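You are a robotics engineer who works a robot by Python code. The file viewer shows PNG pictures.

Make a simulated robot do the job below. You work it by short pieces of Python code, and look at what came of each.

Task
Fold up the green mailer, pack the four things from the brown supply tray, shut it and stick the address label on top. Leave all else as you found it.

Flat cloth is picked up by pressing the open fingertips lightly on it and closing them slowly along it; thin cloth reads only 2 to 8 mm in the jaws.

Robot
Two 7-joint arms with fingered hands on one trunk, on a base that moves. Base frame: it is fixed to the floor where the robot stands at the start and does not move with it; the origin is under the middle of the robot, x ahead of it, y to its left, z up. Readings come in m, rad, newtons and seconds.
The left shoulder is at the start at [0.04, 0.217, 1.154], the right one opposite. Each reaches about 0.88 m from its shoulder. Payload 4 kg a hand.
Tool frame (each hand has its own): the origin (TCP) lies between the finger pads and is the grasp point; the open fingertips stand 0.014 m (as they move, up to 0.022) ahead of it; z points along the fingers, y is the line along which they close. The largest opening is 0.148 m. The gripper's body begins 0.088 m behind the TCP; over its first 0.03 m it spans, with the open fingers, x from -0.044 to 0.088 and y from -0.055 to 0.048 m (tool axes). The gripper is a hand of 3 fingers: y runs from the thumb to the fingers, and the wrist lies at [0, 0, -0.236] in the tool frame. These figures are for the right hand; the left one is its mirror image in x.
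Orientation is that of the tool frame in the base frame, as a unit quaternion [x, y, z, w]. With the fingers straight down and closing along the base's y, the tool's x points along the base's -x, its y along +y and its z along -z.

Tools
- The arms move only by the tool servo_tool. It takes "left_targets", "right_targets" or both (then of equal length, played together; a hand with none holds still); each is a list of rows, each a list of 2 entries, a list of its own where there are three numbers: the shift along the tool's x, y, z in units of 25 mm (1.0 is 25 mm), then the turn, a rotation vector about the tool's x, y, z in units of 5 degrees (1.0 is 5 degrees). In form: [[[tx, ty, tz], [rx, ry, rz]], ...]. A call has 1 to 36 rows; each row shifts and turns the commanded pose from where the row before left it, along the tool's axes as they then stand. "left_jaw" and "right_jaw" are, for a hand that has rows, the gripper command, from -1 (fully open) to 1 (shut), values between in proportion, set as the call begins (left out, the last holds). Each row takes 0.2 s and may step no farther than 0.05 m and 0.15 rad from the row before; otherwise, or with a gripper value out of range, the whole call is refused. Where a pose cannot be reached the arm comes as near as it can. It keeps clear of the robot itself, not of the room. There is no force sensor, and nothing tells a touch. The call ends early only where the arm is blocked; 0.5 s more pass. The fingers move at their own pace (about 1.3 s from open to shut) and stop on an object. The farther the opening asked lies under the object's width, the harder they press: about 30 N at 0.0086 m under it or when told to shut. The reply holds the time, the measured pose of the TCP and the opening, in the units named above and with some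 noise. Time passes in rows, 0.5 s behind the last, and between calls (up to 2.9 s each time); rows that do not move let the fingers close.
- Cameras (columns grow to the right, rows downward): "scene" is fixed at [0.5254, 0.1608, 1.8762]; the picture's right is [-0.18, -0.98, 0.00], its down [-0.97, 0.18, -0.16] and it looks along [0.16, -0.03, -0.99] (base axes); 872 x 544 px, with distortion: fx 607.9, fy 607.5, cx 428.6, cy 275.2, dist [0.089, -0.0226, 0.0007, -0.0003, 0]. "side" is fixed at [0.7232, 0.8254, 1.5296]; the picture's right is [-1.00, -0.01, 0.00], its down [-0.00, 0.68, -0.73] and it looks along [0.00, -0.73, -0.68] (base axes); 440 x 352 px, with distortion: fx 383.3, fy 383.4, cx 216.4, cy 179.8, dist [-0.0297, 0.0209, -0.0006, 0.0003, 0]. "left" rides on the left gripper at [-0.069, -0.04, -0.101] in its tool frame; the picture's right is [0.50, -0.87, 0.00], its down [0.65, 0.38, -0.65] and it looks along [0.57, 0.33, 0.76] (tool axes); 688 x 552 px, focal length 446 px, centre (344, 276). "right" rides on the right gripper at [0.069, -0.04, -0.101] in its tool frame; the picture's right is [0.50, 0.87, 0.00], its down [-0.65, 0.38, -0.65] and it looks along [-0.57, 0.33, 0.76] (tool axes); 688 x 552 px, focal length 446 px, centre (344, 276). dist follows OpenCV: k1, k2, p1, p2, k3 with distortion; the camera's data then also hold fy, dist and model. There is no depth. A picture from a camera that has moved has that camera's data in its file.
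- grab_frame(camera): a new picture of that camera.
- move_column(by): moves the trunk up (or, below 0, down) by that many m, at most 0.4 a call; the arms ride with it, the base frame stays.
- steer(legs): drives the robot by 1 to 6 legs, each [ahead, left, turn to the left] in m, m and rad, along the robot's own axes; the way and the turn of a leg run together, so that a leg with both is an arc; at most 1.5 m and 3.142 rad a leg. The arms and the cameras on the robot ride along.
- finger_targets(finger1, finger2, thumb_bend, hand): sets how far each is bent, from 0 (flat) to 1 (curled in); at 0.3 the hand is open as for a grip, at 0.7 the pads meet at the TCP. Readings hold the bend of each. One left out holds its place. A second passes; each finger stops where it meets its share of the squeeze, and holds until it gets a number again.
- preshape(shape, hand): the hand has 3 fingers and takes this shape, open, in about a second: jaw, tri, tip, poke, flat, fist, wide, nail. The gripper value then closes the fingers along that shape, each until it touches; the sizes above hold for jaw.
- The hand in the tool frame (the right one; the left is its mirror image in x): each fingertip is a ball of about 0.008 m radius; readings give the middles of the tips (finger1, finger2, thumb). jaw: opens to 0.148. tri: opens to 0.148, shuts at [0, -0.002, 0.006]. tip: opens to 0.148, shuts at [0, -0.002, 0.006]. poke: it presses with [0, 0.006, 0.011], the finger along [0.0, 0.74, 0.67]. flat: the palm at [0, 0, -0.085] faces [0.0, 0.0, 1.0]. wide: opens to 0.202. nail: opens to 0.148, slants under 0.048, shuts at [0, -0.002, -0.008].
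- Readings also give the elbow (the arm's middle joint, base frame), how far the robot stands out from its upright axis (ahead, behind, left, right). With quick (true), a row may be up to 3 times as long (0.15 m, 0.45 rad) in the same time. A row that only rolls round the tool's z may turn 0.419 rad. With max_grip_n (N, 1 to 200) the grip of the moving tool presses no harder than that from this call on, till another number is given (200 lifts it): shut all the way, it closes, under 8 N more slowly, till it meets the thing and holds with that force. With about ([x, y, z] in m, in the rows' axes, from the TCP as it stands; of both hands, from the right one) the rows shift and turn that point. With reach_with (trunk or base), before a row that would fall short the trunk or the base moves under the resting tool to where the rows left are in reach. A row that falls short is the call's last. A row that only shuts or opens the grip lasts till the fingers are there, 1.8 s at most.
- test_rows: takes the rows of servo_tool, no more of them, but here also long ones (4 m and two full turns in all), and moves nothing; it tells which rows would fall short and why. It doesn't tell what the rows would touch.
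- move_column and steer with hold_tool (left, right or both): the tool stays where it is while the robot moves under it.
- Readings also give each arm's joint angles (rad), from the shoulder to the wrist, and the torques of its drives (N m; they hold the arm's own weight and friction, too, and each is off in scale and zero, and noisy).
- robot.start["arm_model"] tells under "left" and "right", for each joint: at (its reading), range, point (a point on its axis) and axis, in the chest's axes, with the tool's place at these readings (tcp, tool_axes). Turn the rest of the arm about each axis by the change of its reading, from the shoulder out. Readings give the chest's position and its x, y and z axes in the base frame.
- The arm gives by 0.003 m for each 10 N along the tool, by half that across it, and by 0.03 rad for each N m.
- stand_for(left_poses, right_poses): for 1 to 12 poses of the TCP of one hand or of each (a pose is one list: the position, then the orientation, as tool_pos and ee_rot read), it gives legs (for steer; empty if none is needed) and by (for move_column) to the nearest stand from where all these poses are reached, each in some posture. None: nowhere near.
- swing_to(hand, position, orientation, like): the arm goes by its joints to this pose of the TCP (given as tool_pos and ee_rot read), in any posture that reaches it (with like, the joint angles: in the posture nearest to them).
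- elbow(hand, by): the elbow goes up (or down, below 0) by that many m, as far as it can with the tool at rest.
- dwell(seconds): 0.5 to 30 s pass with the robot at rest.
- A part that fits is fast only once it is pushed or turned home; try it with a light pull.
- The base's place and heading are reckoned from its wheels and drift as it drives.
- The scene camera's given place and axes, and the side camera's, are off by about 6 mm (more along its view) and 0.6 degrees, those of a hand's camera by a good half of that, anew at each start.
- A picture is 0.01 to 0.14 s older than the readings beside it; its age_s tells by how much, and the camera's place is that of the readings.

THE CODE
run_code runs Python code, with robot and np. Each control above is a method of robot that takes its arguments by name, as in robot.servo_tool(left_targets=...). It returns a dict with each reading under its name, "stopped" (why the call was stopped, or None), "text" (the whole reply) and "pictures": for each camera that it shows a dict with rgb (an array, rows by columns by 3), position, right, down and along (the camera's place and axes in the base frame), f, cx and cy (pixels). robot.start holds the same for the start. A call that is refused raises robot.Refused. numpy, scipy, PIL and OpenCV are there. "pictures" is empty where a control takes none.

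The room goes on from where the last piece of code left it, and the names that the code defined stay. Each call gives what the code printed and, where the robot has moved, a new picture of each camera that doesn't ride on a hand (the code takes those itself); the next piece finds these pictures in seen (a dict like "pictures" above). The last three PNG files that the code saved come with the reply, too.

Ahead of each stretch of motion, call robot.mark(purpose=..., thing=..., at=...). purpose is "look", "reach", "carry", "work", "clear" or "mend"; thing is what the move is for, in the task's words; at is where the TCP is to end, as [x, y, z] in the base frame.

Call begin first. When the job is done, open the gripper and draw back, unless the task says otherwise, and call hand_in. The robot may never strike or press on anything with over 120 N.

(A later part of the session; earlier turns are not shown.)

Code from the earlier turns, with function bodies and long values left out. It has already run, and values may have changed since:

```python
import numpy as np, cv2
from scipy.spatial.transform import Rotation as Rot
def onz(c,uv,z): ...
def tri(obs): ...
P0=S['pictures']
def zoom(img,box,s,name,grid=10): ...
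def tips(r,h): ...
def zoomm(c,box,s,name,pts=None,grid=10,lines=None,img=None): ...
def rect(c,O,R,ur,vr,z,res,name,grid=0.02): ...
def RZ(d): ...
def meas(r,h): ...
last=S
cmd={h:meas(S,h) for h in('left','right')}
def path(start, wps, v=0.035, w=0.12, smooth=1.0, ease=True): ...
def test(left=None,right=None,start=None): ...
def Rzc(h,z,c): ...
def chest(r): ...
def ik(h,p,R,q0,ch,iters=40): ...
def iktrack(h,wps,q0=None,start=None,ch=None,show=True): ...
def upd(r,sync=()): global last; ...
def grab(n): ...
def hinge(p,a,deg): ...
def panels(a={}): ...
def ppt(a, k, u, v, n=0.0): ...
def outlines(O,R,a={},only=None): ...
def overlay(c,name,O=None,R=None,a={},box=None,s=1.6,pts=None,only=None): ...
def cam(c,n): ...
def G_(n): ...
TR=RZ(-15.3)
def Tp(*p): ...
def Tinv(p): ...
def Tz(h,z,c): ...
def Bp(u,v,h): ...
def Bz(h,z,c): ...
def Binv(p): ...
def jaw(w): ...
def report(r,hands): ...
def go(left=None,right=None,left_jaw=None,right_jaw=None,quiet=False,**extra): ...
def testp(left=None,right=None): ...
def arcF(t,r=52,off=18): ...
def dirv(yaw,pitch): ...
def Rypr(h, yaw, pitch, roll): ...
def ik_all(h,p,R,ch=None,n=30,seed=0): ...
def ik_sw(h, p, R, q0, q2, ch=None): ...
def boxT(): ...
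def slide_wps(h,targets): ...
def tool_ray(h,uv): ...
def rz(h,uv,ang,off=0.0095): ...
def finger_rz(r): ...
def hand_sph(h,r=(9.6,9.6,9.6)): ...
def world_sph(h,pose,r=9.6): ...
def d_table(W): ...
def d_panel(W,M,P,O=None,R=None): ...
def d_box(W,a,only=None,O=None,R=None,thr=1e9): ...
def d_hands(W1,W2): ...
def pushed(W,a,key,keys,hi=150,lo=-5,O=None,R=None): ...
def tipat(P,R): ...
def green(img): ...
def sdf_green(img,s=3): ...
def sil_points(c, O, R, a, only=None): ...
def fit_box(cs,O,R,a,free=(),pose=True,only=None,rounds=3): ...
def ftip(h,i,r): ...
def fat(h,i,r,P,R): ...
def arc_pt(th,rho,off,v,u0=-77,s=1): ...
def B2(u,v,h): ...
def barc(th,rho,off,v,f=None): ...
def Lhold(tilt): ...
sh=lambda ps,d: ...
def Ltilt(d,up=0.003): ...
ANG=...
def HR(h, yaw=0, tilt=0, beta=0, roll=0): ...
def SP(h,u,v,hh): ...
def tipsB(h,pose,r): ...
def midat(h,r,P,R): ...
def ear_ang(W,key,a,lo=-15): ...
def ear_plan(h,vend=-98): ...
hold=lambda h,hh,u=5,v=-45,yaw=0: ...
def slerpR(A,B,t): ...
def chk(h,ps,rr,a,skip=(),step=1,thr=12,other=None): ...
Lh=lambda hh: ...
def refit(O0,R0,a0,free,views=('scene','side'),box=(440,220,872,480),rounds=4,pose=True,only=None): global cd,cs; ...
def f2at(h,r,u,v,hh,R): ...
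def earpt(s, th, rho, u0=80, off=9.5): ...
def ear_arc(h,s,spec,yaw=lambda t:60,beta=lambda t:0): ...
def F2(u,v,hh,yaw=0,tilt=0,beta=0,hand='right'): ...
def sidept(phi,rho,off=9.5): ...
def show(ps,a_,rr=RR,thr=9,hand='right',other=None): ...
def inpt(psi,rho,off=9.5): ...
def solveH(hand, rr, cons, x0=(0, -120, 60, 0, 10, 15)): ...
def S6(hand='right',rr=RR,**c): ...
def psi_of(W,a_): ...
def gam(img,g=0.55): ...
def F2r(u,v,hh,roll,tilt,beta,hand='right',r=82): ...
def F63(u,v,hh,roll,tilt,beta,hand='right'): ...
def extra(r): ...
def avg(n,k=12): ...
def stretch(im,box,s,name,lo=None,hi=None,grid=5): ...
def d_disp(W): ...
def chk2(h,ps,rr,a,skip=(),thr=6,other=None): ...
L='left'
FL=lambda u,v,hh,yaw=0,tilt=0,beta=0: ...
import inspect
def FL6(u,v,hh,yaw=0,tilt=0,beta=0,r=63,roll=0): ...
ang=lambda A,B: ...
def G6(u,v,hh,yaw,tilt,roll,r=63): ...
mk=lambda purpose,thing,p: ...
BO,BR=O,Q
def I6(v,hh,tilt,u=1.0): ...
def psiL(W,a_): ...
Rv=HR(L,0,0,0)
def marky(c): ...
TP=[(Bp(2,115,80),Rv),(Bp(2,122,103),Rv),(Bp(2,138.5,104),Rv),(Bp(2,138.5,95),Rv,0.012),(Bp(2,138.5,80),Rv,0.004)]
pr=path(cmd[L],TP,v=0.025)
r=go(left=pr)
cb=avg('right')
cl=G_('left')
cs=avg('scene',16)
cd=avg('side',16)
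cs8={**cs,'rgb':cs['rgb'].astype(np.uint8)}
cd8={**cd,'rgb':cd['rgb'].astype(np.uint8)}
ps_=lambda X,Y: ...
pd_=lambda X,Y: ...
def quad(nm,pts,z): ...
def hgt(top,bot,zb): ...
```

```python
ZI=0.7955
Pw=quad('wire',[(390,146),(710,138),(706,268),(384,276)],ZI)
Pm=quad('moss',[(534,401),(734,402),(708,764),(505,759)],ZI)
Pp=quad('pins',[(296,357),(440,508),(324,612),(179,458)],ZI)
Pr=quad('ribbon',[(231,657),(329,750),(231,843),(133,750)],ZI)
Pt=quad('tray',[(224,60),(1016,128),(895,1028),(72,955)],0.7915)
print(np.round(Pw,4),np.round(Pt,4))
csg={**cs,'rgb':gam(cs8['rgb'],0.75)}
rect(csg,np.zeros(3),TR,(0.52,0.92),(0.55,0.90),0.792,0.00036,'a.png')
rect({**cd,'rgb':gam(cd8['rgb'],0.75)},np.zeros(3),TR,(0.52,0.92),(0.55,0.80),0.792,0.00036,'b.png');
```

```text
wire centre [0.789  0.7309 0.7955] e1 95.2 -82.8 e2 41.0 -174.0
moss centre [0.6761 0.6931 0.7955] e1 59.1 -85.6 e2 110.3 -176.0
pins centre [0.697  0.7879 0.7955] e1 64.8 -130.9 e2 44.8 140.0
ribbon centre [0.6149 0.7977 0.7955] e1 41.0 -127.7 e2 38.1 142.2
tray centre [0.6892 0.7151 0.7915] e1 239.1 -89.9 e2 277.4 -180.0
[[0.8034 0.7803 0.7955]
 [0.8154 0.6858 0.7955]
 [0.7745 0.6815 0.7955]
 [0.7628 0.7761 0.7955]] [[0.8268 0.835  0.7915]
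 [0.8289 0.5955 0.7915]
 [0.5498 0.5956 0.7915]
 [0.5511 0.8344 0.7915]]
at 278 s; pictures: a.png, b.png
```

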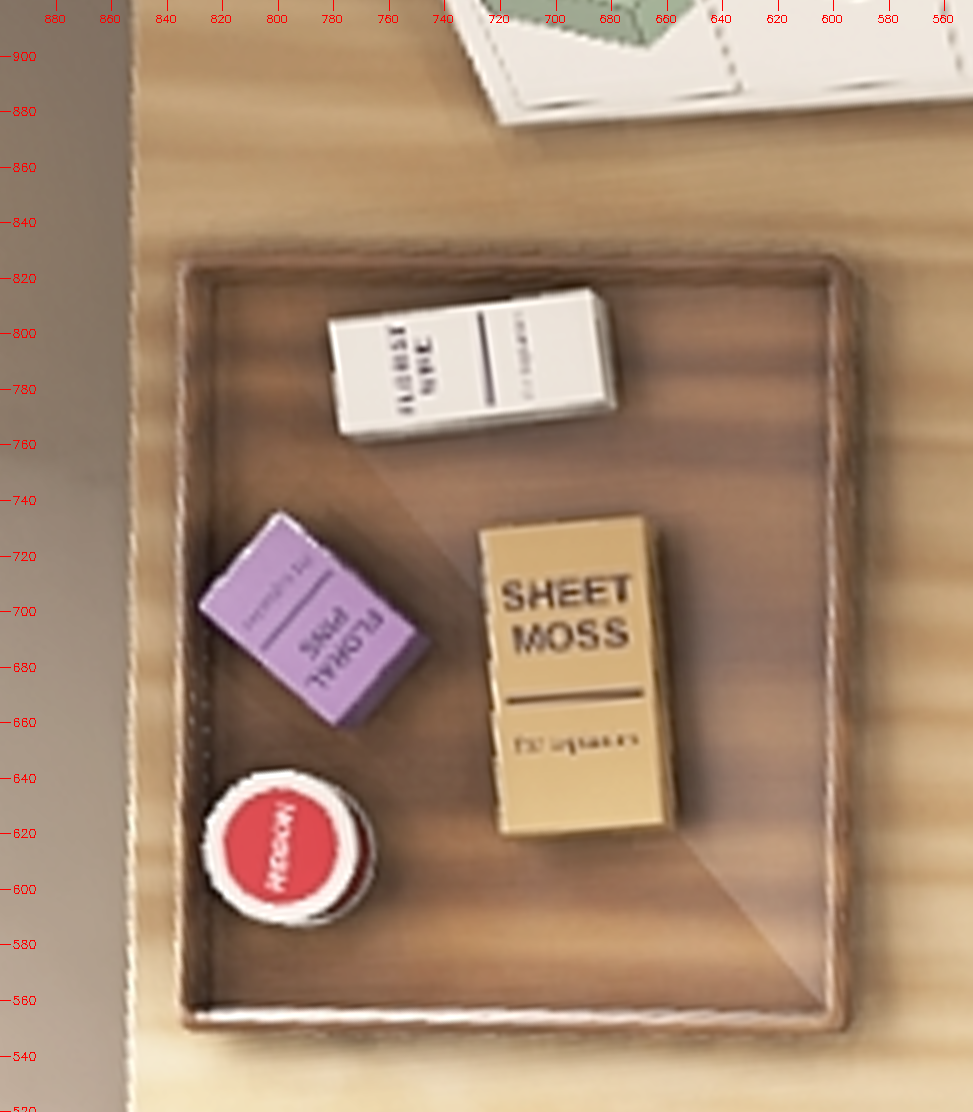

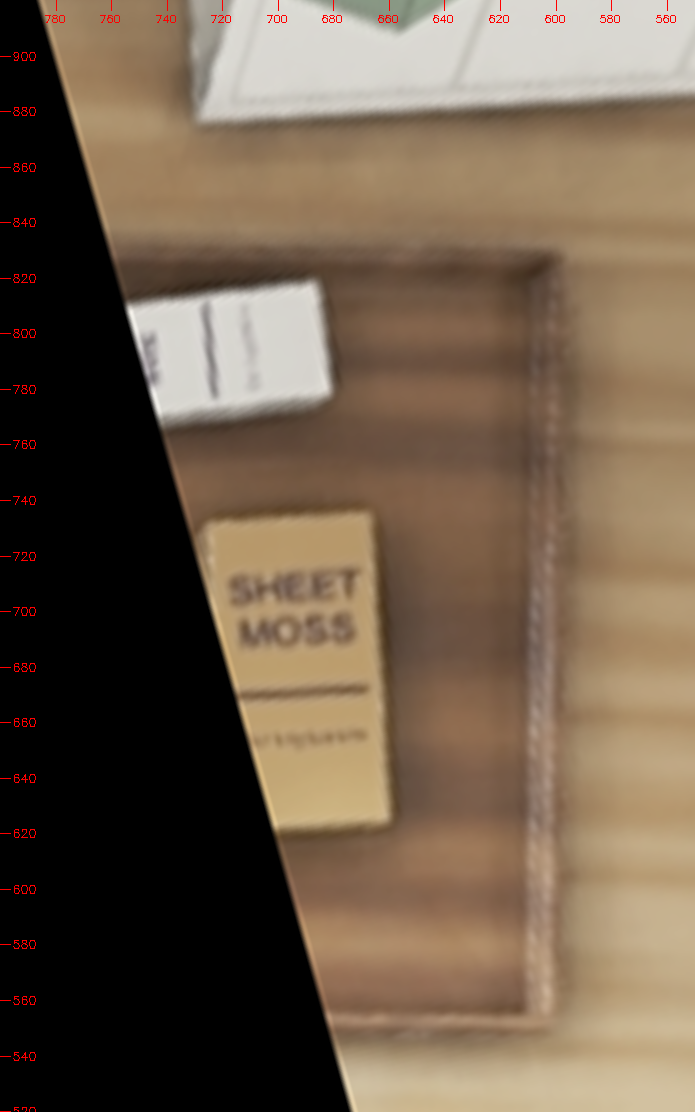

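```python
Rr=cmd['right'][1];Rv=HR(L,0,0,0)
lw=[(Bp(2,138.5,99),Rv,0.012),(Bp(2,120,98),Rv,0.012),(Bp(4,118,60),Rv,0.022),(Bp(17,124,47),Rv,0.008)]
pl=path(cmd[L],lw)
prr=path(cmd['right'],[(Bp(5,-47,20),Rr,0.004),(Bp(6,-47,40),Rr,0.01),(Bp(17,-47,47),Rr,0.007)])
print(len(pl),len(prr))
for hh,ps in((L,pl[-1]),('right',prr[-1])): print(hh,d_box(world_sph(hh,ps,45),ANG,thr=12))
chk(L,pl,45,ANG,thr=1)
O2=Tp(0.600,0.06,BO[2]);Q2=TR.copy();D=Q2@BR.T
mv=lambda ps:(O2+D@(ps[0]-BO),D@ps[1])
sl=path(pl[-1],[mv((Bp(19,125,47),Rv))],0.012,smooth=3);sr=path(prr[-1],[mv((Bp(19,-47,47),Rr))],0.012,smooth=3)
print(len(sl),len(sr),min(d_disp(world_sph(L,p,45)) for p in sl))
n=max(len(pl),len(prr));PL=pl+[pl[-1]]*(n-len(pl))+sl;PR=prr+[prr[-1]]*(n-len(prr))+sr
print(testp(PL,PR))
```

```text
9 9
left {'B': (-1.2, 'f2m'), 'lid': (-4.2, 'f2m'), 'eFL': (3.7, 'f1d'), 'eBL': (3.7, 'f2d'), 'wL': (5.3, 'f2m'), 'SL': (6.7, 'f1d'), 'rL': (8.0, 'f1m'), 'iL': (0.2, 'f1d')}
right {'B': (-1.2, 'thm'), 'lid': (-4.2, 'thm'), 'T': (9.1, 'wrist')}
0 [  2. 139.  85.] {'eFL': (1.0, 'f1d'), 'eBL': (0.9, 'f2d'), 'SL': (-3.2, 'f1d'), 'rL': (-4.9, 'f1d'), 'iL': (-3.3, 'f2d')}  
7 [ 15. 123.  49.] {'lid': (-1.9, 'f2m')}  
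8 [ 17. 124.  47.] {'B': (-1.2, 'f2m'), 'lid': (-4.2, 'f2m'), 'iL': (0.2, 'f1d')}  
14 15 42
every row is in reach
at 278 s; pictures: scene, side
```

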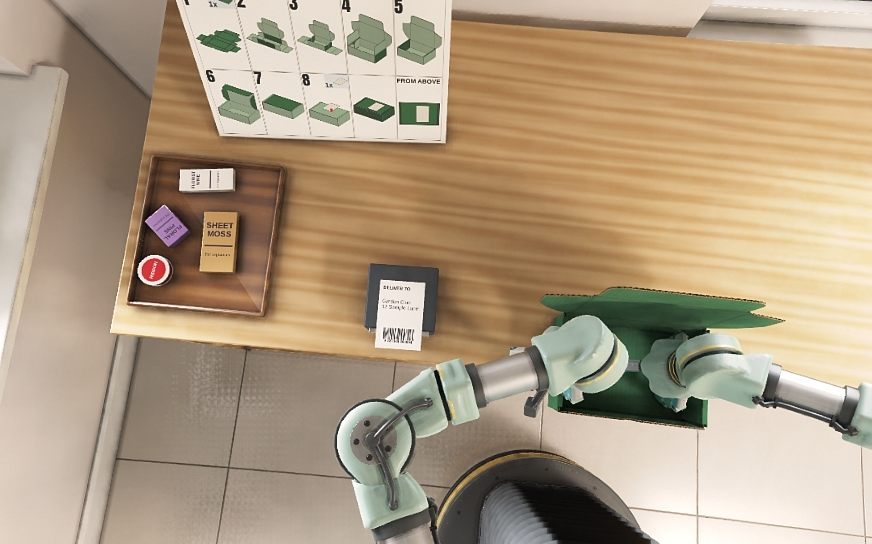

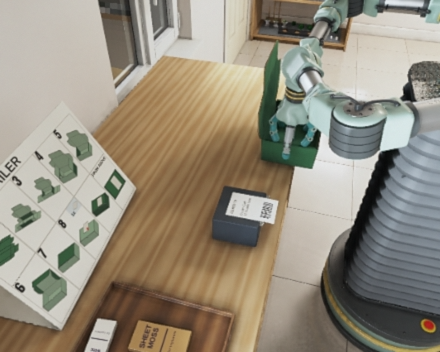

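```python
lw=[(Bp(2,138.5,99),Rv,0.012),(Bp(2,120,98),Rv,0.012),(Bp(3,118,45),Rv,0.024),(Bp(13,123.5,26),Rv,0.008)]
pl=path(cmd[L],lw)
prr=path(cmd['right'],[(Bp(5,-47,18),Rr,0.003),(Bp(6,-47,25),Rr,0.004),(Bp(13,-47,26),Rr,0.003)])
for hh,ps in((L,pl[-1]),('right',prr[-1])): print(hh,d_box(world_sph(hh,ps,45),ANG,thr=8))
sl=path(pl[-1],[mv((Bp(16,125,26),Rv))],0.012,smooth=3);sr=path(prr[-1],[mv((Bp(16,-47,26),Rr))],0.012,smooth=3)
n=max(len(pl),len(prr));m=max(len(sl),len(sr))
sl=[(pl[-1][0]+(sl[-1][0]-pl[-1][0])*s,slerpR(pl[-1][1],sl[-1][1],s)) for s in (1-np.cos(np.linspace(0,np.pi,m+1)[1:]))/2]
sr=[(prr[-1][0]+(sr[-1][0]-prr[-1][0])*s,slerpR(prr[-1][1],sr[-1][1],s)) for s in (1-np.cos(np.linspace(0,np.pi,m+1)[1:]))/2]
PL=pl+[pl[-1]]*(n-len(pl))+sl;PR=prr+[prr[-1]]*(n-len(prr))+sr
print(len(pl),len(prr),len(PL),testp(PL,PR),min(d_disp(world_sph(L,p,45)) for p in sl))
mk('carry','green mailer (slide it fully onto the table)',PL[-1][0])
r=go(PL,PR)
O,Q,a=refit(O2,Q2,ANG,('F','B','lid'),box=(400,180,800,440),rounds=4)
```

```text
left {'B': (-0.6, 'f2m'), 'lid': (-0.4, 'f2m'), 'eFL': (4.2, 'f1d'), 'eBL': (4.2, 'f2d'), 'SL': (7.2, 'f1d'), 'iL': (0.7, 'f1d')}
right {'B': (-0.6, 'thm'), 'lid': (-0.4, 'thm')}
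10 10 25 every row is in reach 39
TEXT ["left joints allow a turn about the tool's z of: [4.887, -1.571]", "right joints allow a turn about the tool's z of: [4.538, -1.745]"]
left T [0.6166 0.1838 0.8063] lag mm(T) [ 0.6 -1.2 -0.7] deg [ 0.  -0.1 -0.1] w 0.0738 q [ 1.36  0.5  -1.56  1.23 -2.24  1.7   1.79]
right T [0.6167 0.0133 0.8068] lag mm(T) [ 0.7  0.3 -0.2] deg [0.1 0.1 0. ] w 0.0735 q [ 1.47 -0.09 -1.85  0.79  2.14 -1.55 -1.28]
fit: inliers 0.60 pose [0.6043 0.0603 0.781 ] 0.73 {'F': 87.0, 'B': 87.9, 'lid': -1.2}
at 284 s; pictures: scene, side, a.png
```

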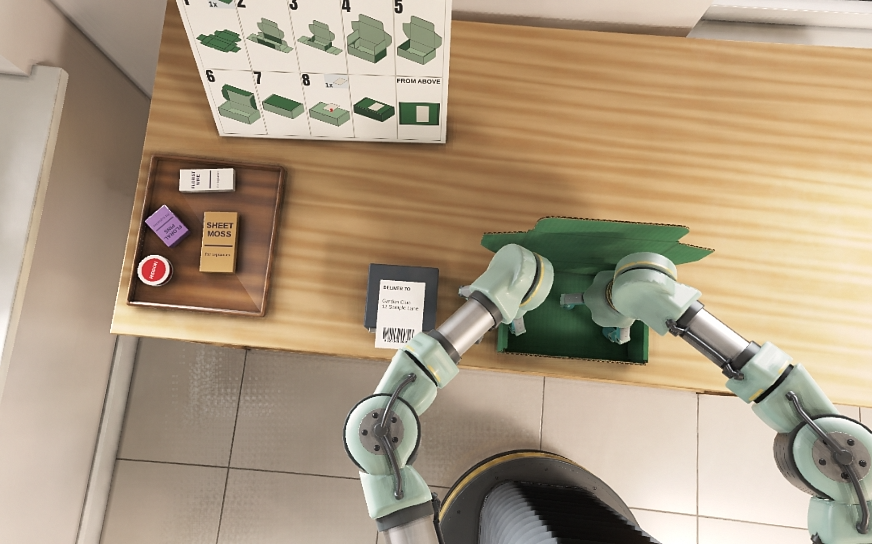

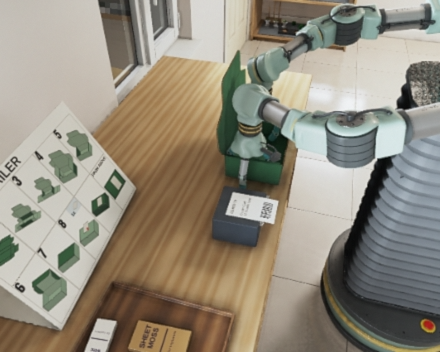

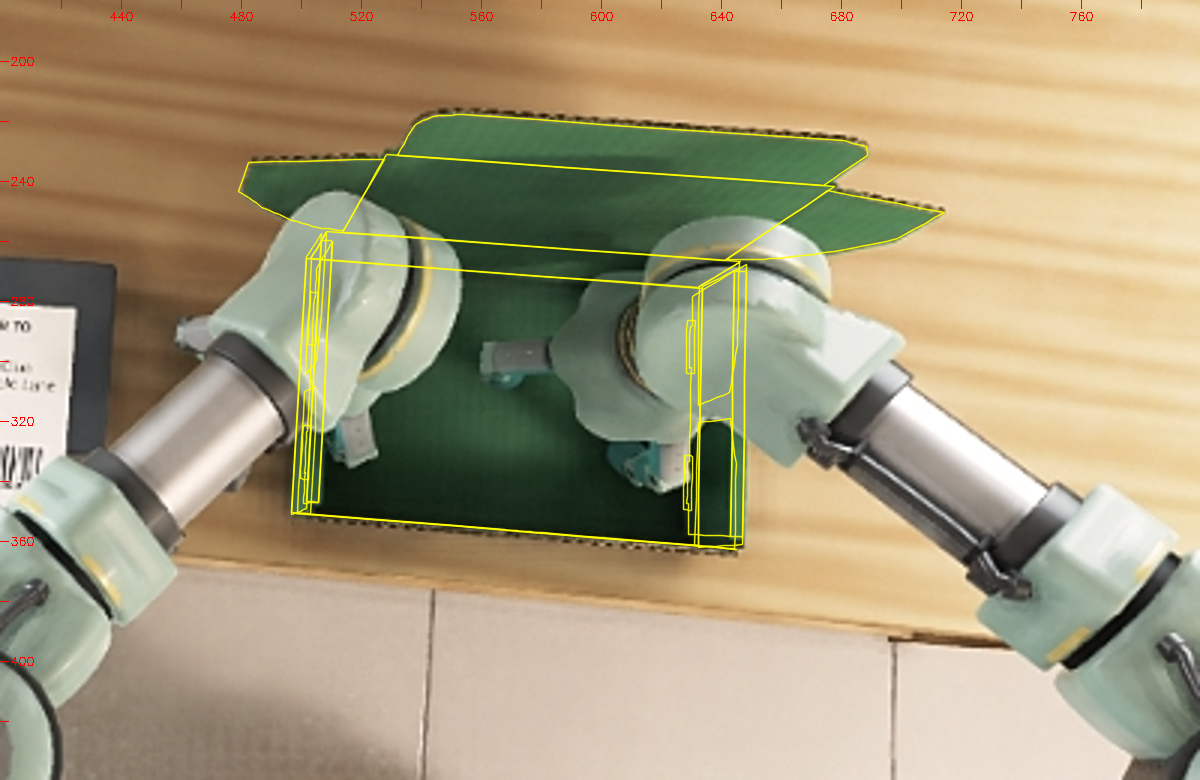

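```python
BO,BR=O,Q;ANG.update(a)
from scipy.optimize import differential_evolution,minimize
import itertools,time
IT={'moss':dict(hx=55,hy=29.5,cy=-12.5,r=(50,50,50),ro=(55,55,55)),
    'wire':dict(hx=47.6,hy=20.5,cy=20,r=(64,64,10),ro=(69,69,18)),
    'pins':dict(hx=32.4,hy=22.4,cy=-10,r=(40.5,)*3,ro=(46,)*3),
    'ribbon':dict(hx=28,hy=28,cy=0,r=(36,)*3,ro=(41,)*3,round=True)}
for k,d in IT.items(): d['kn']=[finger_rz(x)[1:,0].max() for x in d['ro']]
DIR=np.array([[np.cos(np.radians(t)),np.sin(np.radians(t))] for t in (30,150,270)])
def geo(k,x):
    d=IT[k];t=np.radians(x[2]-90);ey=np.array([np.cos(t),np.sin(t)]);ex=np.array([ey[1],-ey[0]]);M=np.array([ex,ey]);c=np.array(x[:2]);tcp=c-ey*d['cy']
    if d.get('round'): out=c+28*np.c_[np.cos(np.arange(16)*np.pi/8),np.sin(np.arange(16)*np.pi/8)]
    else: out=c+np.array([(a*d['hx'],b*d['hy']) for a,b in [(1,1),(1,0),(1,-1),(.5,-1),(0,-1),(-.5,-1),(-1,-1),(-1,0),(-1,1),(-.5,1),(0,1),(.5,1)]])@M
    tp=np.vstack([tcp+(DIR*np.array(d['r'])[:,None])@M,tcp+(DIR*(np.array(d['ro'])[:,None]+2))@M]);kn=tcp+(DIR*np.array(d['kn'])[:,None])@M
    return dict(k=k,c=c,M=M,tcp=tcp,out=out,tp=tp,kn=kn)
def sd_item(g,P):
    d=IT[g['k']];q=(P-g['c'])@g['M'].T
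    if d.get('round'): return np.linalg.norm(q,axis=1)-28
    q=abs(q)-[d['hx'],d['hy']];return np.linalg.norm(np.maximum(q,0),axis=1)+np.minimum(q.max(1),0)
def margins(order,X):
    Gs=[geo(k,x) for k,x in zip(order,X)];m=[]
    for i,g in enumerate(Gs):
        m+=[75.7-abs(g['kn'][:,0]).max()-9,111-abs(g['kn'][:,1]).max()-9,28-g['tcp'][0],g['out'][:,0].min()+75.7-6,75.7-g['out'][:,0].max(),111-abs(g['out'][:,1]).max()-6]
        for f in Gs[:i]: m+=[sd_item(f,g['tp']).min()-8,min(sd_item(f,g['out']).min(),sd_item(g,f['out']).min())]
    return np.array(m)
rng=np.random.default_rng(0);t0=time.time()
def search(orders,T):
    best=[];t0=time.time()
    while time.time()-t0<T:
        o=orders[rng.integers(len(orders))];n=len(o)
        x0=np.c_[rng.uniform(-35,35,n),rng.uniform(-70,70,n),rng.uniform(0,360,n)].ravel()
        so=minimize(lambda z:-z[-1],np.r_[x0,-30],constraints={'type':'ineq','fun':lambda z:margins(o,z[:-1].reshape(-1,3))-z[-1]},method='SLSQP',options=dict(maxiter=40))
        X=so.x[:-1].reshape(-1,3);best.append((margins(o,X).min(),o,X))
    best.sort(key=lambda b:-b[0]);print(len(best))
    for b in best[:5]: print(round(b[0],1),b[1],np.round(np.c_[b[2][:,:2],b[2][:,2]%360]).astype(int).tolist())
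    return best
o4=[o for o in itertools.permutations(IT) if o.index('moss')<o.index('wire') and o.index('moss')<o.index('pins')]
b4=search(o4,25)
b3=search([('moss','wire','pins'),('moss','pins','wire'),('moss','pins','ribbon'),('moss','ribbon','pins'),('ribbon','moss','pins')],15)
```

```text
74
-9.0 ('ribbon', 'moss', 'pins', 'wire') [[31, 59, 206], [-13, -39, 352], [-28, 46, 263], [-12, -39, 352]]
-10.8 ('ribbon', 'moss', 'pins', 'wire') [[-46, 5, 270], [21, 55, 77], [-23, -70, 143], [-2, -18, 22]]
-15.0 ('moss', 'wire', 'pins', 'ribbon') [[-36, -48, 270], [16, -28, 304], [1, 39, 148], [23, -40, 180]]
-15.0 ('ribbon', 'moss', 'pins', 'wire') [[8, -36, 87], [-10, 51, 271], [35, -62, 207], [18, -44, 150]]
-15.2 ('moss', 'pins', 'wire', 'ribbon') [[10, -14, 43], [-27, 51, 27], [-4, 47, 21], [27, 66, 319]]
87
5.3 ('moss', 'ribbon', 'pins') [[8, -50, 205], [17, 54, 74], [-24, 16, 136]]
2.9 ('ribbon', 'moss', 'pins') [[-33, 9, 30], [19, 40, 300], [15, -63, 246]]
2.4 ('ribbon', 'moss', 'pins') [[26, 5, 98], [-9, -55, 0], [-10, 58, 180]]
2.4 ('moss', 'ribbon', 'pins') [[-5, 52, 23], [25, -3, 204], [-10, -56, 1]]
2.0 ('ribbon', 'moss', 'pins') [[15, -63, 353], [11, 49, 329], [-28, -17, 146]]
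at 284 s; pictures: none, as the robot has not moved
```

```python
Rv=HR(L,0,0,0);Rr=cmd['right'][1]
print(np.round(Binv(cmd[L][0])),np.round(Binv(cmd['right'][0])))
wl=path(cmd[L],[(Bp(4,118,36),cmd[L][1],0.008),(Bp(0,118,112),cmd[L][1],0.025),(Tp(0.56,0.25,0.935),Rv),(Tp(0.50,0.34,0.935),Rv)],0.035)
wr=path(cmd['right'],[(Bp(4,-47,36),Rr,0.008),(Bp(0,-47,112),Rr,0.025),(Tp(0.55,-0.06,0.94),Rr),(Tp(0.46,-0.26,0.95),Rr)],0.04)
chk2(L,wl,45,ANG,thr=3);chk('right',wr,45,ANG,thr=3);print(len(wl),len(wr),testp(wl,wr))
mk('clear','green mailer',wl[-1][0])
r=go(wl,wr)
O,Q,a=refit(BO,BR,ANG,('F','B','lid','wL','wR','T'),box=(400,180,800,544),rounds=4)
print(r['stands out'],r['robot x, y, heading'])
cc=np.array(r['robot x, y, heading'][:2]);t=np.linspace(0,2*np.pi,60)
zoomm(cs,(380,380,760,544),3,'b.png',grid=20,lines=[np.c_[cc[0]+0.276*np.cos(t),cc[1]+0.276*np.sin(t),0*t+z] for z in (0.1,0.3)])
```

```text
[ 13. 125.  26.] [ 11. -47.  26.]
0 [ 11. 123.  29.] {'iL': (0.8, 'f1d')}  
dispenser 41
12 14 every row is in reach
TEXT ["left joints allow a turn about the tool's z of: [4.712, -1.745]", "right joints allow a turn about the tool's z of: [4.363, -2.793]"]
left T [0.4992 0.3382 0.937 ] lag mm(T) [-0.8 -1.8  2. ] deg [ 0.3  0.2 -0. ] w 0.0738 q [ 1.62  1.05 -1.58  1.77 -2.18  1.94  1.68]
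right T [ 0.4635 -0.2603  0.9521] lag mm(T) [ 3.5 -0.3  2.1] deg [ 0.2 -0.   0. ] w 0.0735 q [ 1.92  0.84 -1.95  2.01  2.22 -1.64 -1.01]
fit: inliers 0.62 pose [0.6042 0.0604 0.781 ] 0.71 {'F': 87.1, 'B': 86.7, 'lid': 0.2, 'wL': 1.3, 'wR': 1.5, 'T': 0.6}
[0.551, 0.276, 0.588, 0.543] [0.0124, -0.0274, -0.269]
at 289 s; pictures: scene, side, a.png, b.png
```

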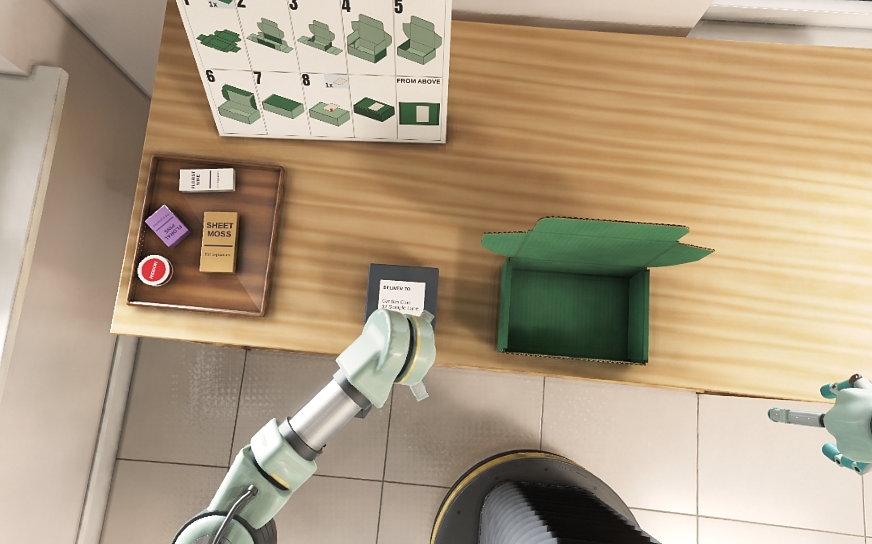

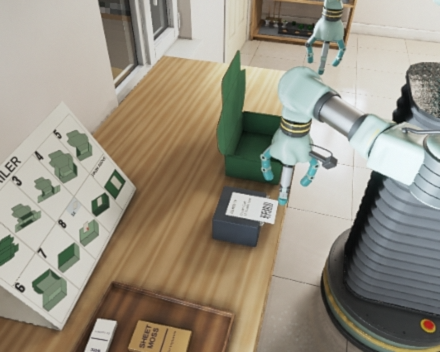

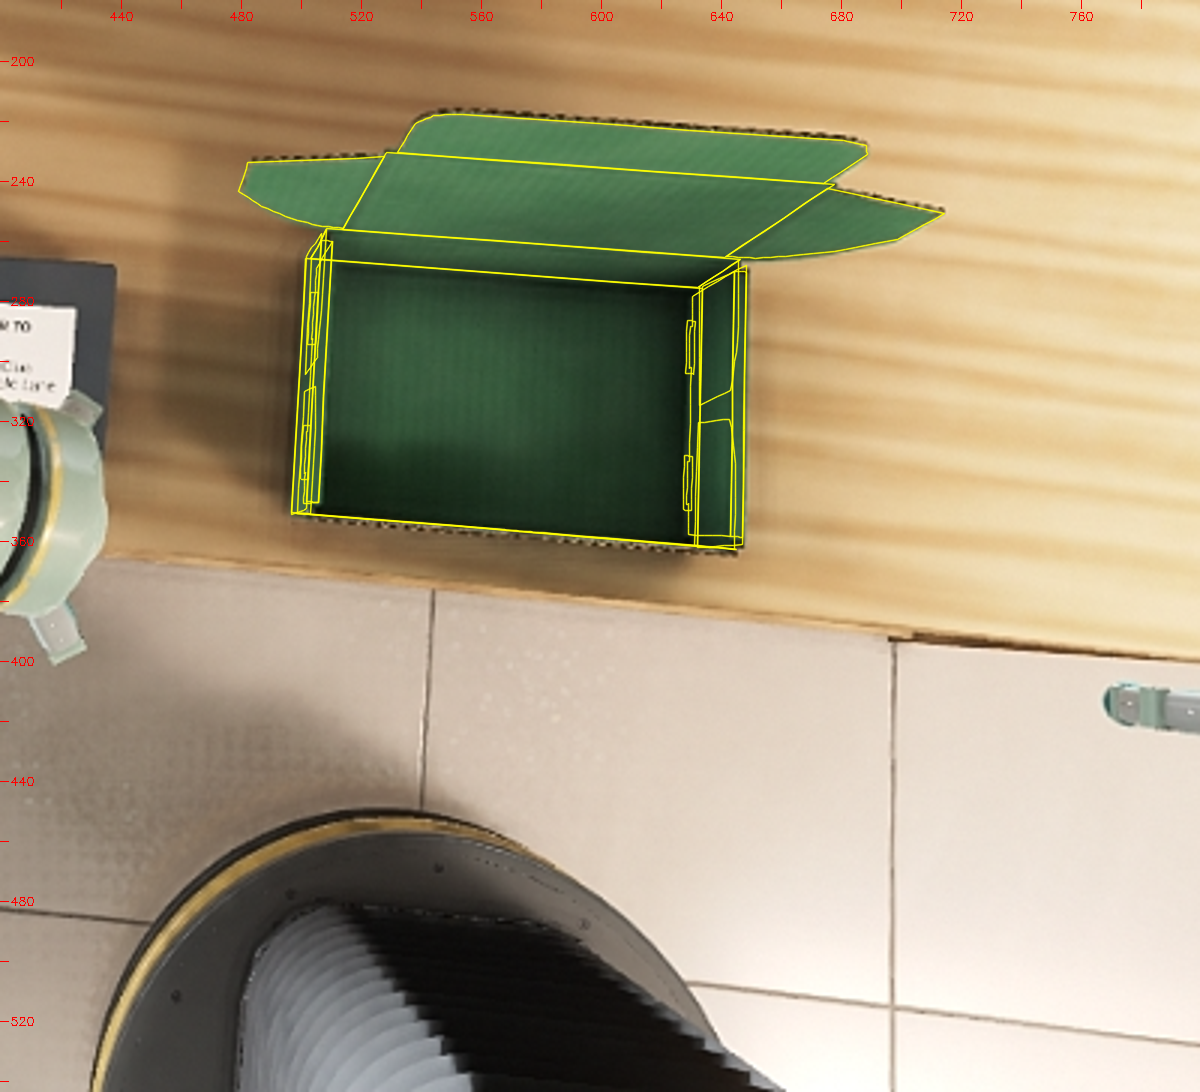

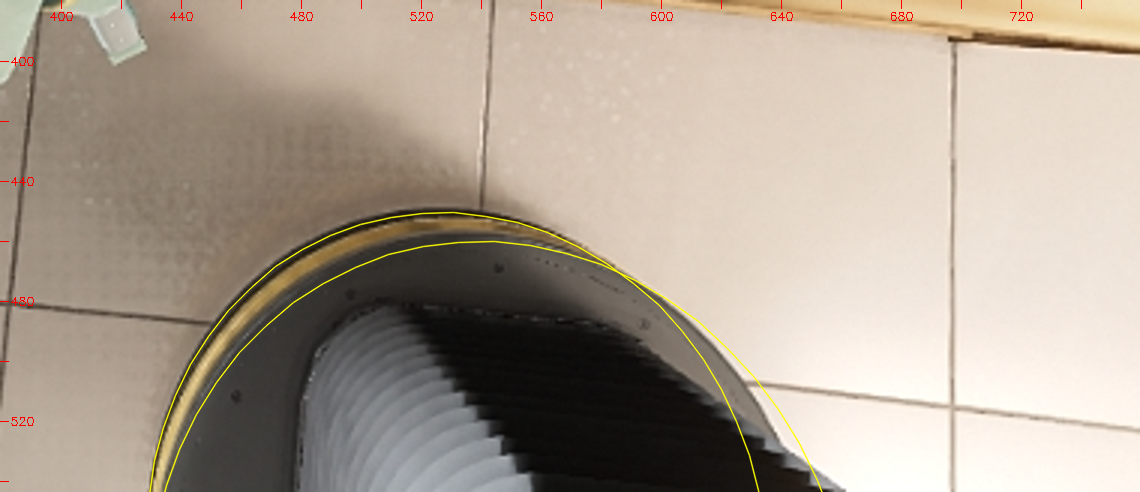

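```python
BO,BR=O,Q;ANG.update(a)
print('wall foot',np.round(Tinv(onz(cs,(128,340),0)),2),np.round(Tinv(onz(cs,(105,540),0)),2))
cl0=avg('left',6);cl0['rgb']=cl0['rgb'].astype(np.uint8);zoom(cl0['rgb'],(0,0,688,552),1.7,'a.png',grid=20)
TH=lambda yaw,tilt=0:TR@BR.T@HR(L,yaw,tilt,0)
def chestat(x,y,hd,z=1.16): return (Tp(x,y,z),TR@RZ(hd))
ch2=chestat(0.11,0.29,-25)
ch0=chest(last);Dm=ch2[1]@ch0[1].T;st=(ch2[0]+Dm@(cmd[L][0]-ch0[0]),Dm@cmd[L][1]);print('hand after steer',np.round(Tinv(st[0]),3))
wps=[(Tp(0.677,0.68,0.86),TH(4)),(Tp(0.677,0.68,0.796),TH(4)),(Tp(0.6,0.4,0.9),TH(2)),(Bp(0,-58,110),TH(0)),(Bp(0,-58,14),TH(0)),(Tp(0.6,0.4,0.9),TH(50)),(Tp(0.767,0.728,0.796),TH(97)),(Tp(0.6,0.4,0.9),TH(50)),(Bp(0,-26,27),TH(0)),(Tp(0.6,0.4,0.9),TH(30)),(Tp(0.704,0.781,0.796),TH(49)),(Tp(0.615,0.79,0.796),TH(60))]
q=iktrack(L,wps,start=st,ch=ch2)
```

```text
wall foot [ 0.5  1.2 -0. ] [-0.05  1.16  0.  ]
hand after steer [0.694 0.416 0.94 ]
left [ 1.42  1.54 -1.64  1.6  -2.07  1.63  1.51] err 0.000 elbow [0.62 0.64 1.15] wrist [0.83 0.48 1.1 ]
left [ 1.31  1.48 -1.72  1.54 -1.97  1.38  1.6 ] err 0.000 elbow [0.63 0.63 1.14] wrist [0.83 0.48 1.03]
left [ 1.51  1.1  -1.59  2.12 -2.21  1.85  2.41] err 0.000 elbow [0.7  0.51 1.15] wrist [0.68 0.23 1.14]
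left [ 1.51 -0.05 -1.58  0.96 -2.2   1.85  2.43] err 0.000 elbow [0.59 0.12 1.14] wrist [ 0.58 -0.16  1.13]
left [ 1.34 -0.09 -1.6   0.84 -2.25  1.7   2.44] err 0.000 elbow [0.58 0.12 1.08] wrist [ 0.58 -0.16  1.03]
left [ 1.65  1.09 -1.76  2.12 -2.14  1.74  1.62] err 0.000 elbow [0.7  0.5  1.17] wrist [0.68 0.23 1.14]
left [ 1.44  1.23 -1.93  0.9  -1.68  1.39 -0.46] err 0.000 elbow [0.68 0.55 1.13] wrist [0.93 0.5  1.03]
left [ 1.67  1.09 -1.8   2.12 -2.12  1.72  1.63] err 0.000 elbow [0.7  0.5  1.17] wrist [0.68 0.23 1.14]
left [ 1.37  0.04 -1.63  1.07 -2.23  1.71  2.54] err 0.000 elbow [0.61 0.15 1.09] wrist [ 0.59 -0.13  1.04]
left [ 1.63  1.09 -1.74  2.12 -2.15  1.75  1.97] err 0.000 elbow [0.7  0.5  1.17] wrist [0.68 0.23 1.14]
left [ 1.46  1.45 -1.94  1.12 -1.74  1.34  0.4 ] err 0.000 elbow [0.63 0.62 1.14] wrist [0.89 0.57 1.03]
left [ 1.48  1.71 -1.94  1.5  -1.89  1.32  0.37] err 0.000 elbow [0.57 0.69 1.15] wrist [0.8  0.6  1.03]
at 289 s; pictures: a.png
```

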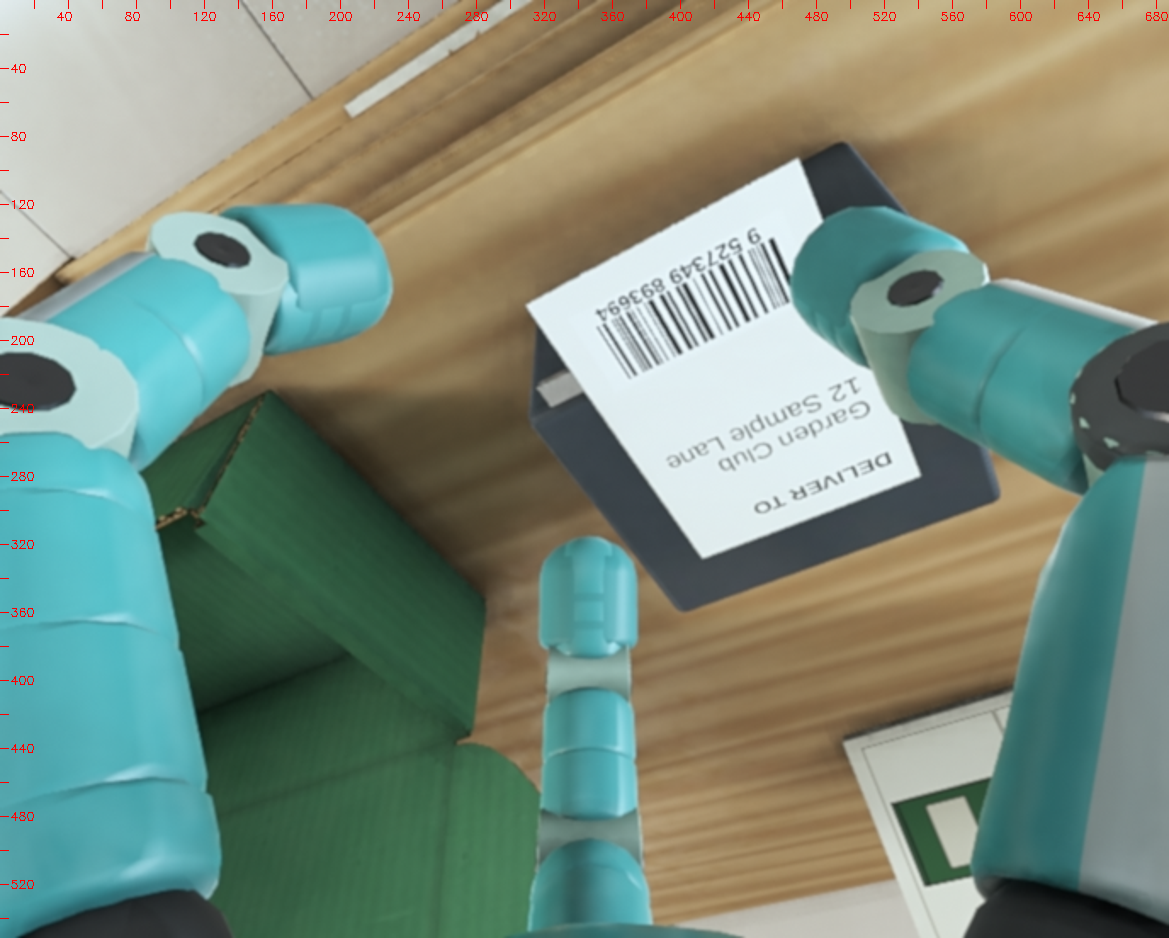

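```python
zoom(cs8['rgb'],(355,255,450,360),10,'a.png',grid=5)
zoom(cd8['rgb'],(200,175,295,255),12,'b.png',grid=5)
```

```text
at 289 s; pictures: a.png, b.png
```

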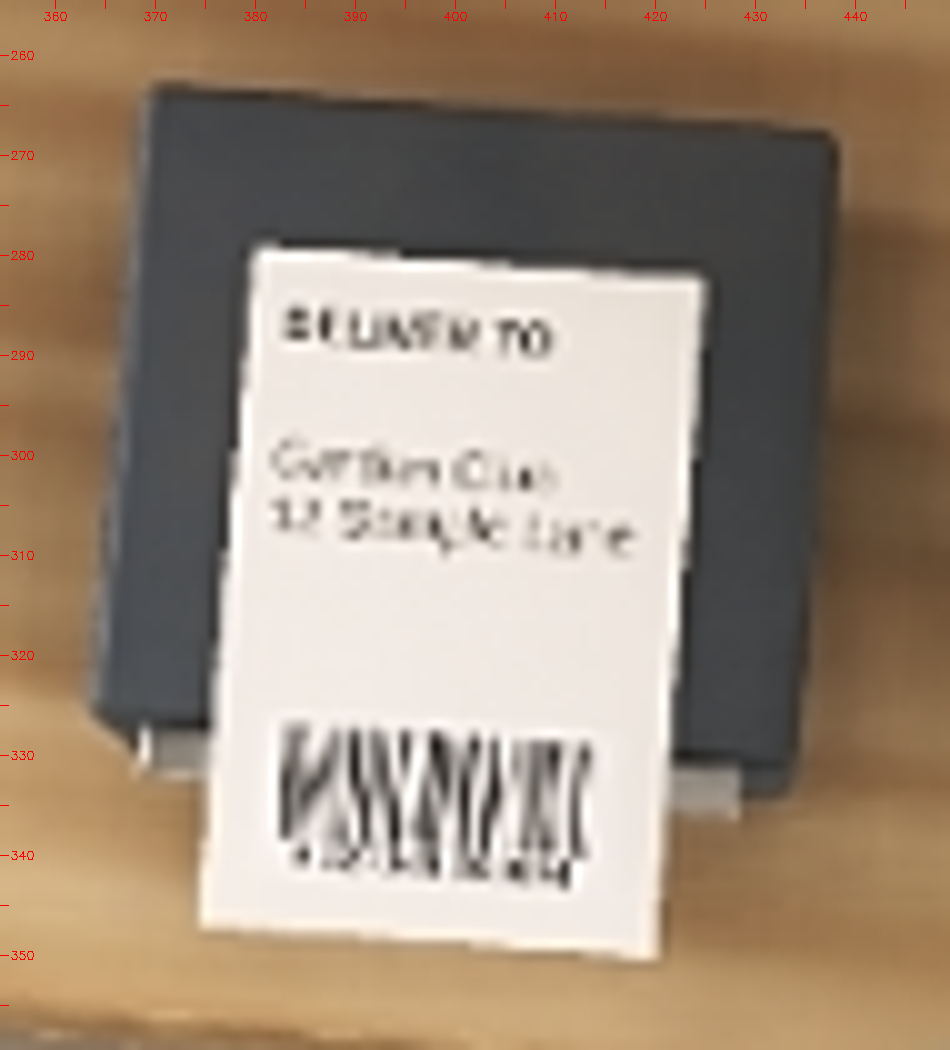

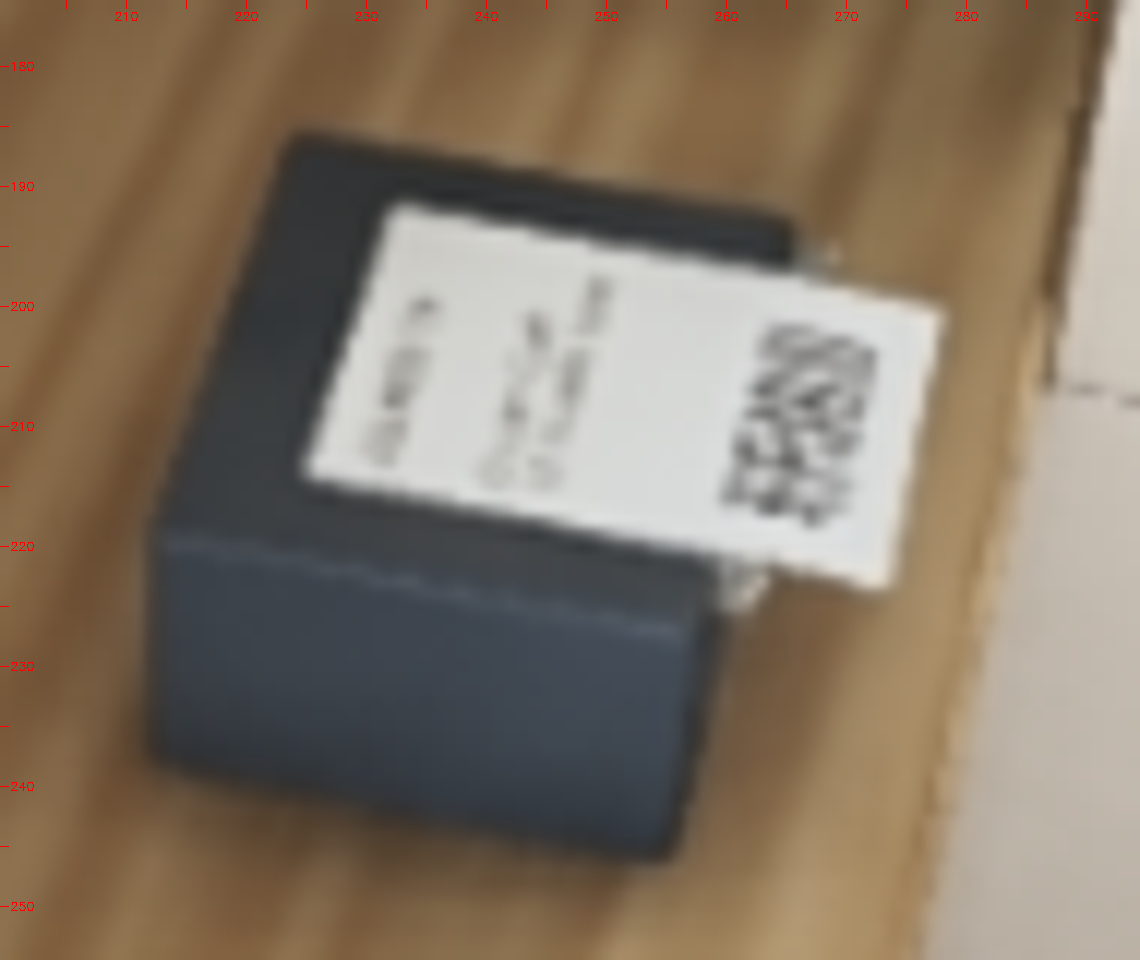

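```python
zz=lambda s,x0,y0:(lambda X,Y:(X/s+x0-.5,Y/s+y0-.5))
fS,fD,fH=zz(10,355,255),zz(12,200,175),zz(1.7,0,0)
LAB={}
for nm,s_,d_,h_ in [('FL',(251,245),(300,477),(921,477)),('FR',(709,274),(391,200),(703,559)),('NR',(659,962),(948,311),(527,305)),('NL',(198,928),(892,593),(800,158))]:
    P,e=tri([(cs8,fS(*s_)),(cd8,fD(*d_)),(cl0,fH(*h_))]);P2,_=tri([(cs8,fS(*s_)),(cd8,fD(*d_))]);LAB[nm]=P
    print(nm,np.round(Tinv(P),4),np.round(Tinv(P2),4),e)
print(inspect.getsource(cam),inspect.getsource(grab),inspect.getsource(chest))
```

```text
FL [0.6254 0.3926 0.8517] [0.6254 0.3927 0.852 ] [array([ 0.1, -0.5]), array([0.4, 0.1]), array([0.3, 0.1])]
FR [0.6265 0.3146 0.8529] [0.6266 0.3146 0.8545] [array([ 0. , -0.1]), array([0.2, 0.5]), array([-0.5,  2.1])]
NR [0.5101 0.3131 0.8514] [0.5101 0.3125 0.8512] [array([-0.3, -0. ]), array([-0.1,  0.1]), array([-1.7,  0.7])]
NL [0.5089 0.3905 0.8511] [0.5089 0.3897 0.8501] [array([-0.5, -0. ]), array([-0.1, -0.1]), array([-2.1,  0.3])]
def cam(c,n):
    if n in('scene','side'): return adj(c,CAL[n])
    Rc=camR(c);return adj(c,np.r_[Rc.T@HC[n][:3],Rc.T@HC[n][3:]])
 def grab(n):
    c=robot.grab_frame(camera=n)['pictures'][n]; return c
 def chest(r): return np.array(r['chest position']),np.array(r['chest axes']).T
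at 289 s; pictures: none, as the robot has not moved
```

```python
def leg_to(x,y,hd):
    X=last['robot x, y, heading'];p=OD[0]+OD[1]@np.array([X[0],X[1],0]);th0=X[2]+Rot.from_matrix(OD[1]).as_rotvec()[2]
    th=np.radians(hd-15.3)-th0;d=RZ(-np.degrees(th0+th/2))@(Tp(x,y,0)-p);d/=np.sinc(th/2/np.pi)
    return [float(d[0]),float(d[1]),float(th)]
OD=[np.zeros(3),np.eye(3)]   # world = OD[0] + OD[1] @ reckoned
def meas(r,h): return OD[0]+OD[1]@np.array(r[h+'_tool_pos'],float),OD[1]@Rot.from_quat(r[h+'_ee_rot']).as_matrix()
def tips(r,h):
    p,R=meas(r,h);return p+np.array(r[h+'_fingertips'])@R.T
def chest(r): return OD[0]+OD[1]@np.array(r['chest position']),OD[1]@np.array(r['chest axes']).T
def toW(c,O_=None):
    O_=O_ or OD;c=dict(c);c['position']=O_[0]+O_[1]@np.array(c['position'])
    for k in('right','down','along'): c[k]=O_[1]@np.array(c[k])
    return c
def G_(n):
    c=cam(grab(n),n);return c if n in('scene','side') else toW(c)
lg=leg_to(0.11,0.29,-25);print(lg)
mk('reach','things in the brown supply tray',st[0])
r=upd(robot.steer(legs=[lg]),sync=('left','right'));print(extra(r),r['robot x, y, heading'],np.round(Tinv(np.r_[r['robot x, y, heading'][:2],0]),4));report(r,['left','right'])
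cs=G_('scene');cd=G_('side');cl=G_('left');cr=G_('right')
overlay(cl,'a.png',a=ANG,s=1.6,pts=list(LAB.values()));overlay(cr,'b.png',a=ANG,s=1.6,pts=list(LAB.values()))
```

```text
[0.020720138576164584, 0.3279812153799962, -0.43436768855371477]
[] [0.1829, 0.2579, -0.676] [0.1084 0.297  0.    ]
left T [0.6906 0.4293 0.9354] lag mm(T) [0. 0. 0.] deg [0. 0. 0.] w 0.0738 q [ 1.62  1.05 -1.58  1.78 -2.18  1.94  1.68]
right T [ 0.4172 -0.1045  0.9491] lag mm(T) [0. 0. 0.] deg [0. 0. 0.] w 0.0735 q [ 1.92  0.84 -1.95  2.01  2.22 -1.64 -1.02]
at 291 s; pictures: scene, side, a.png, b.png
```

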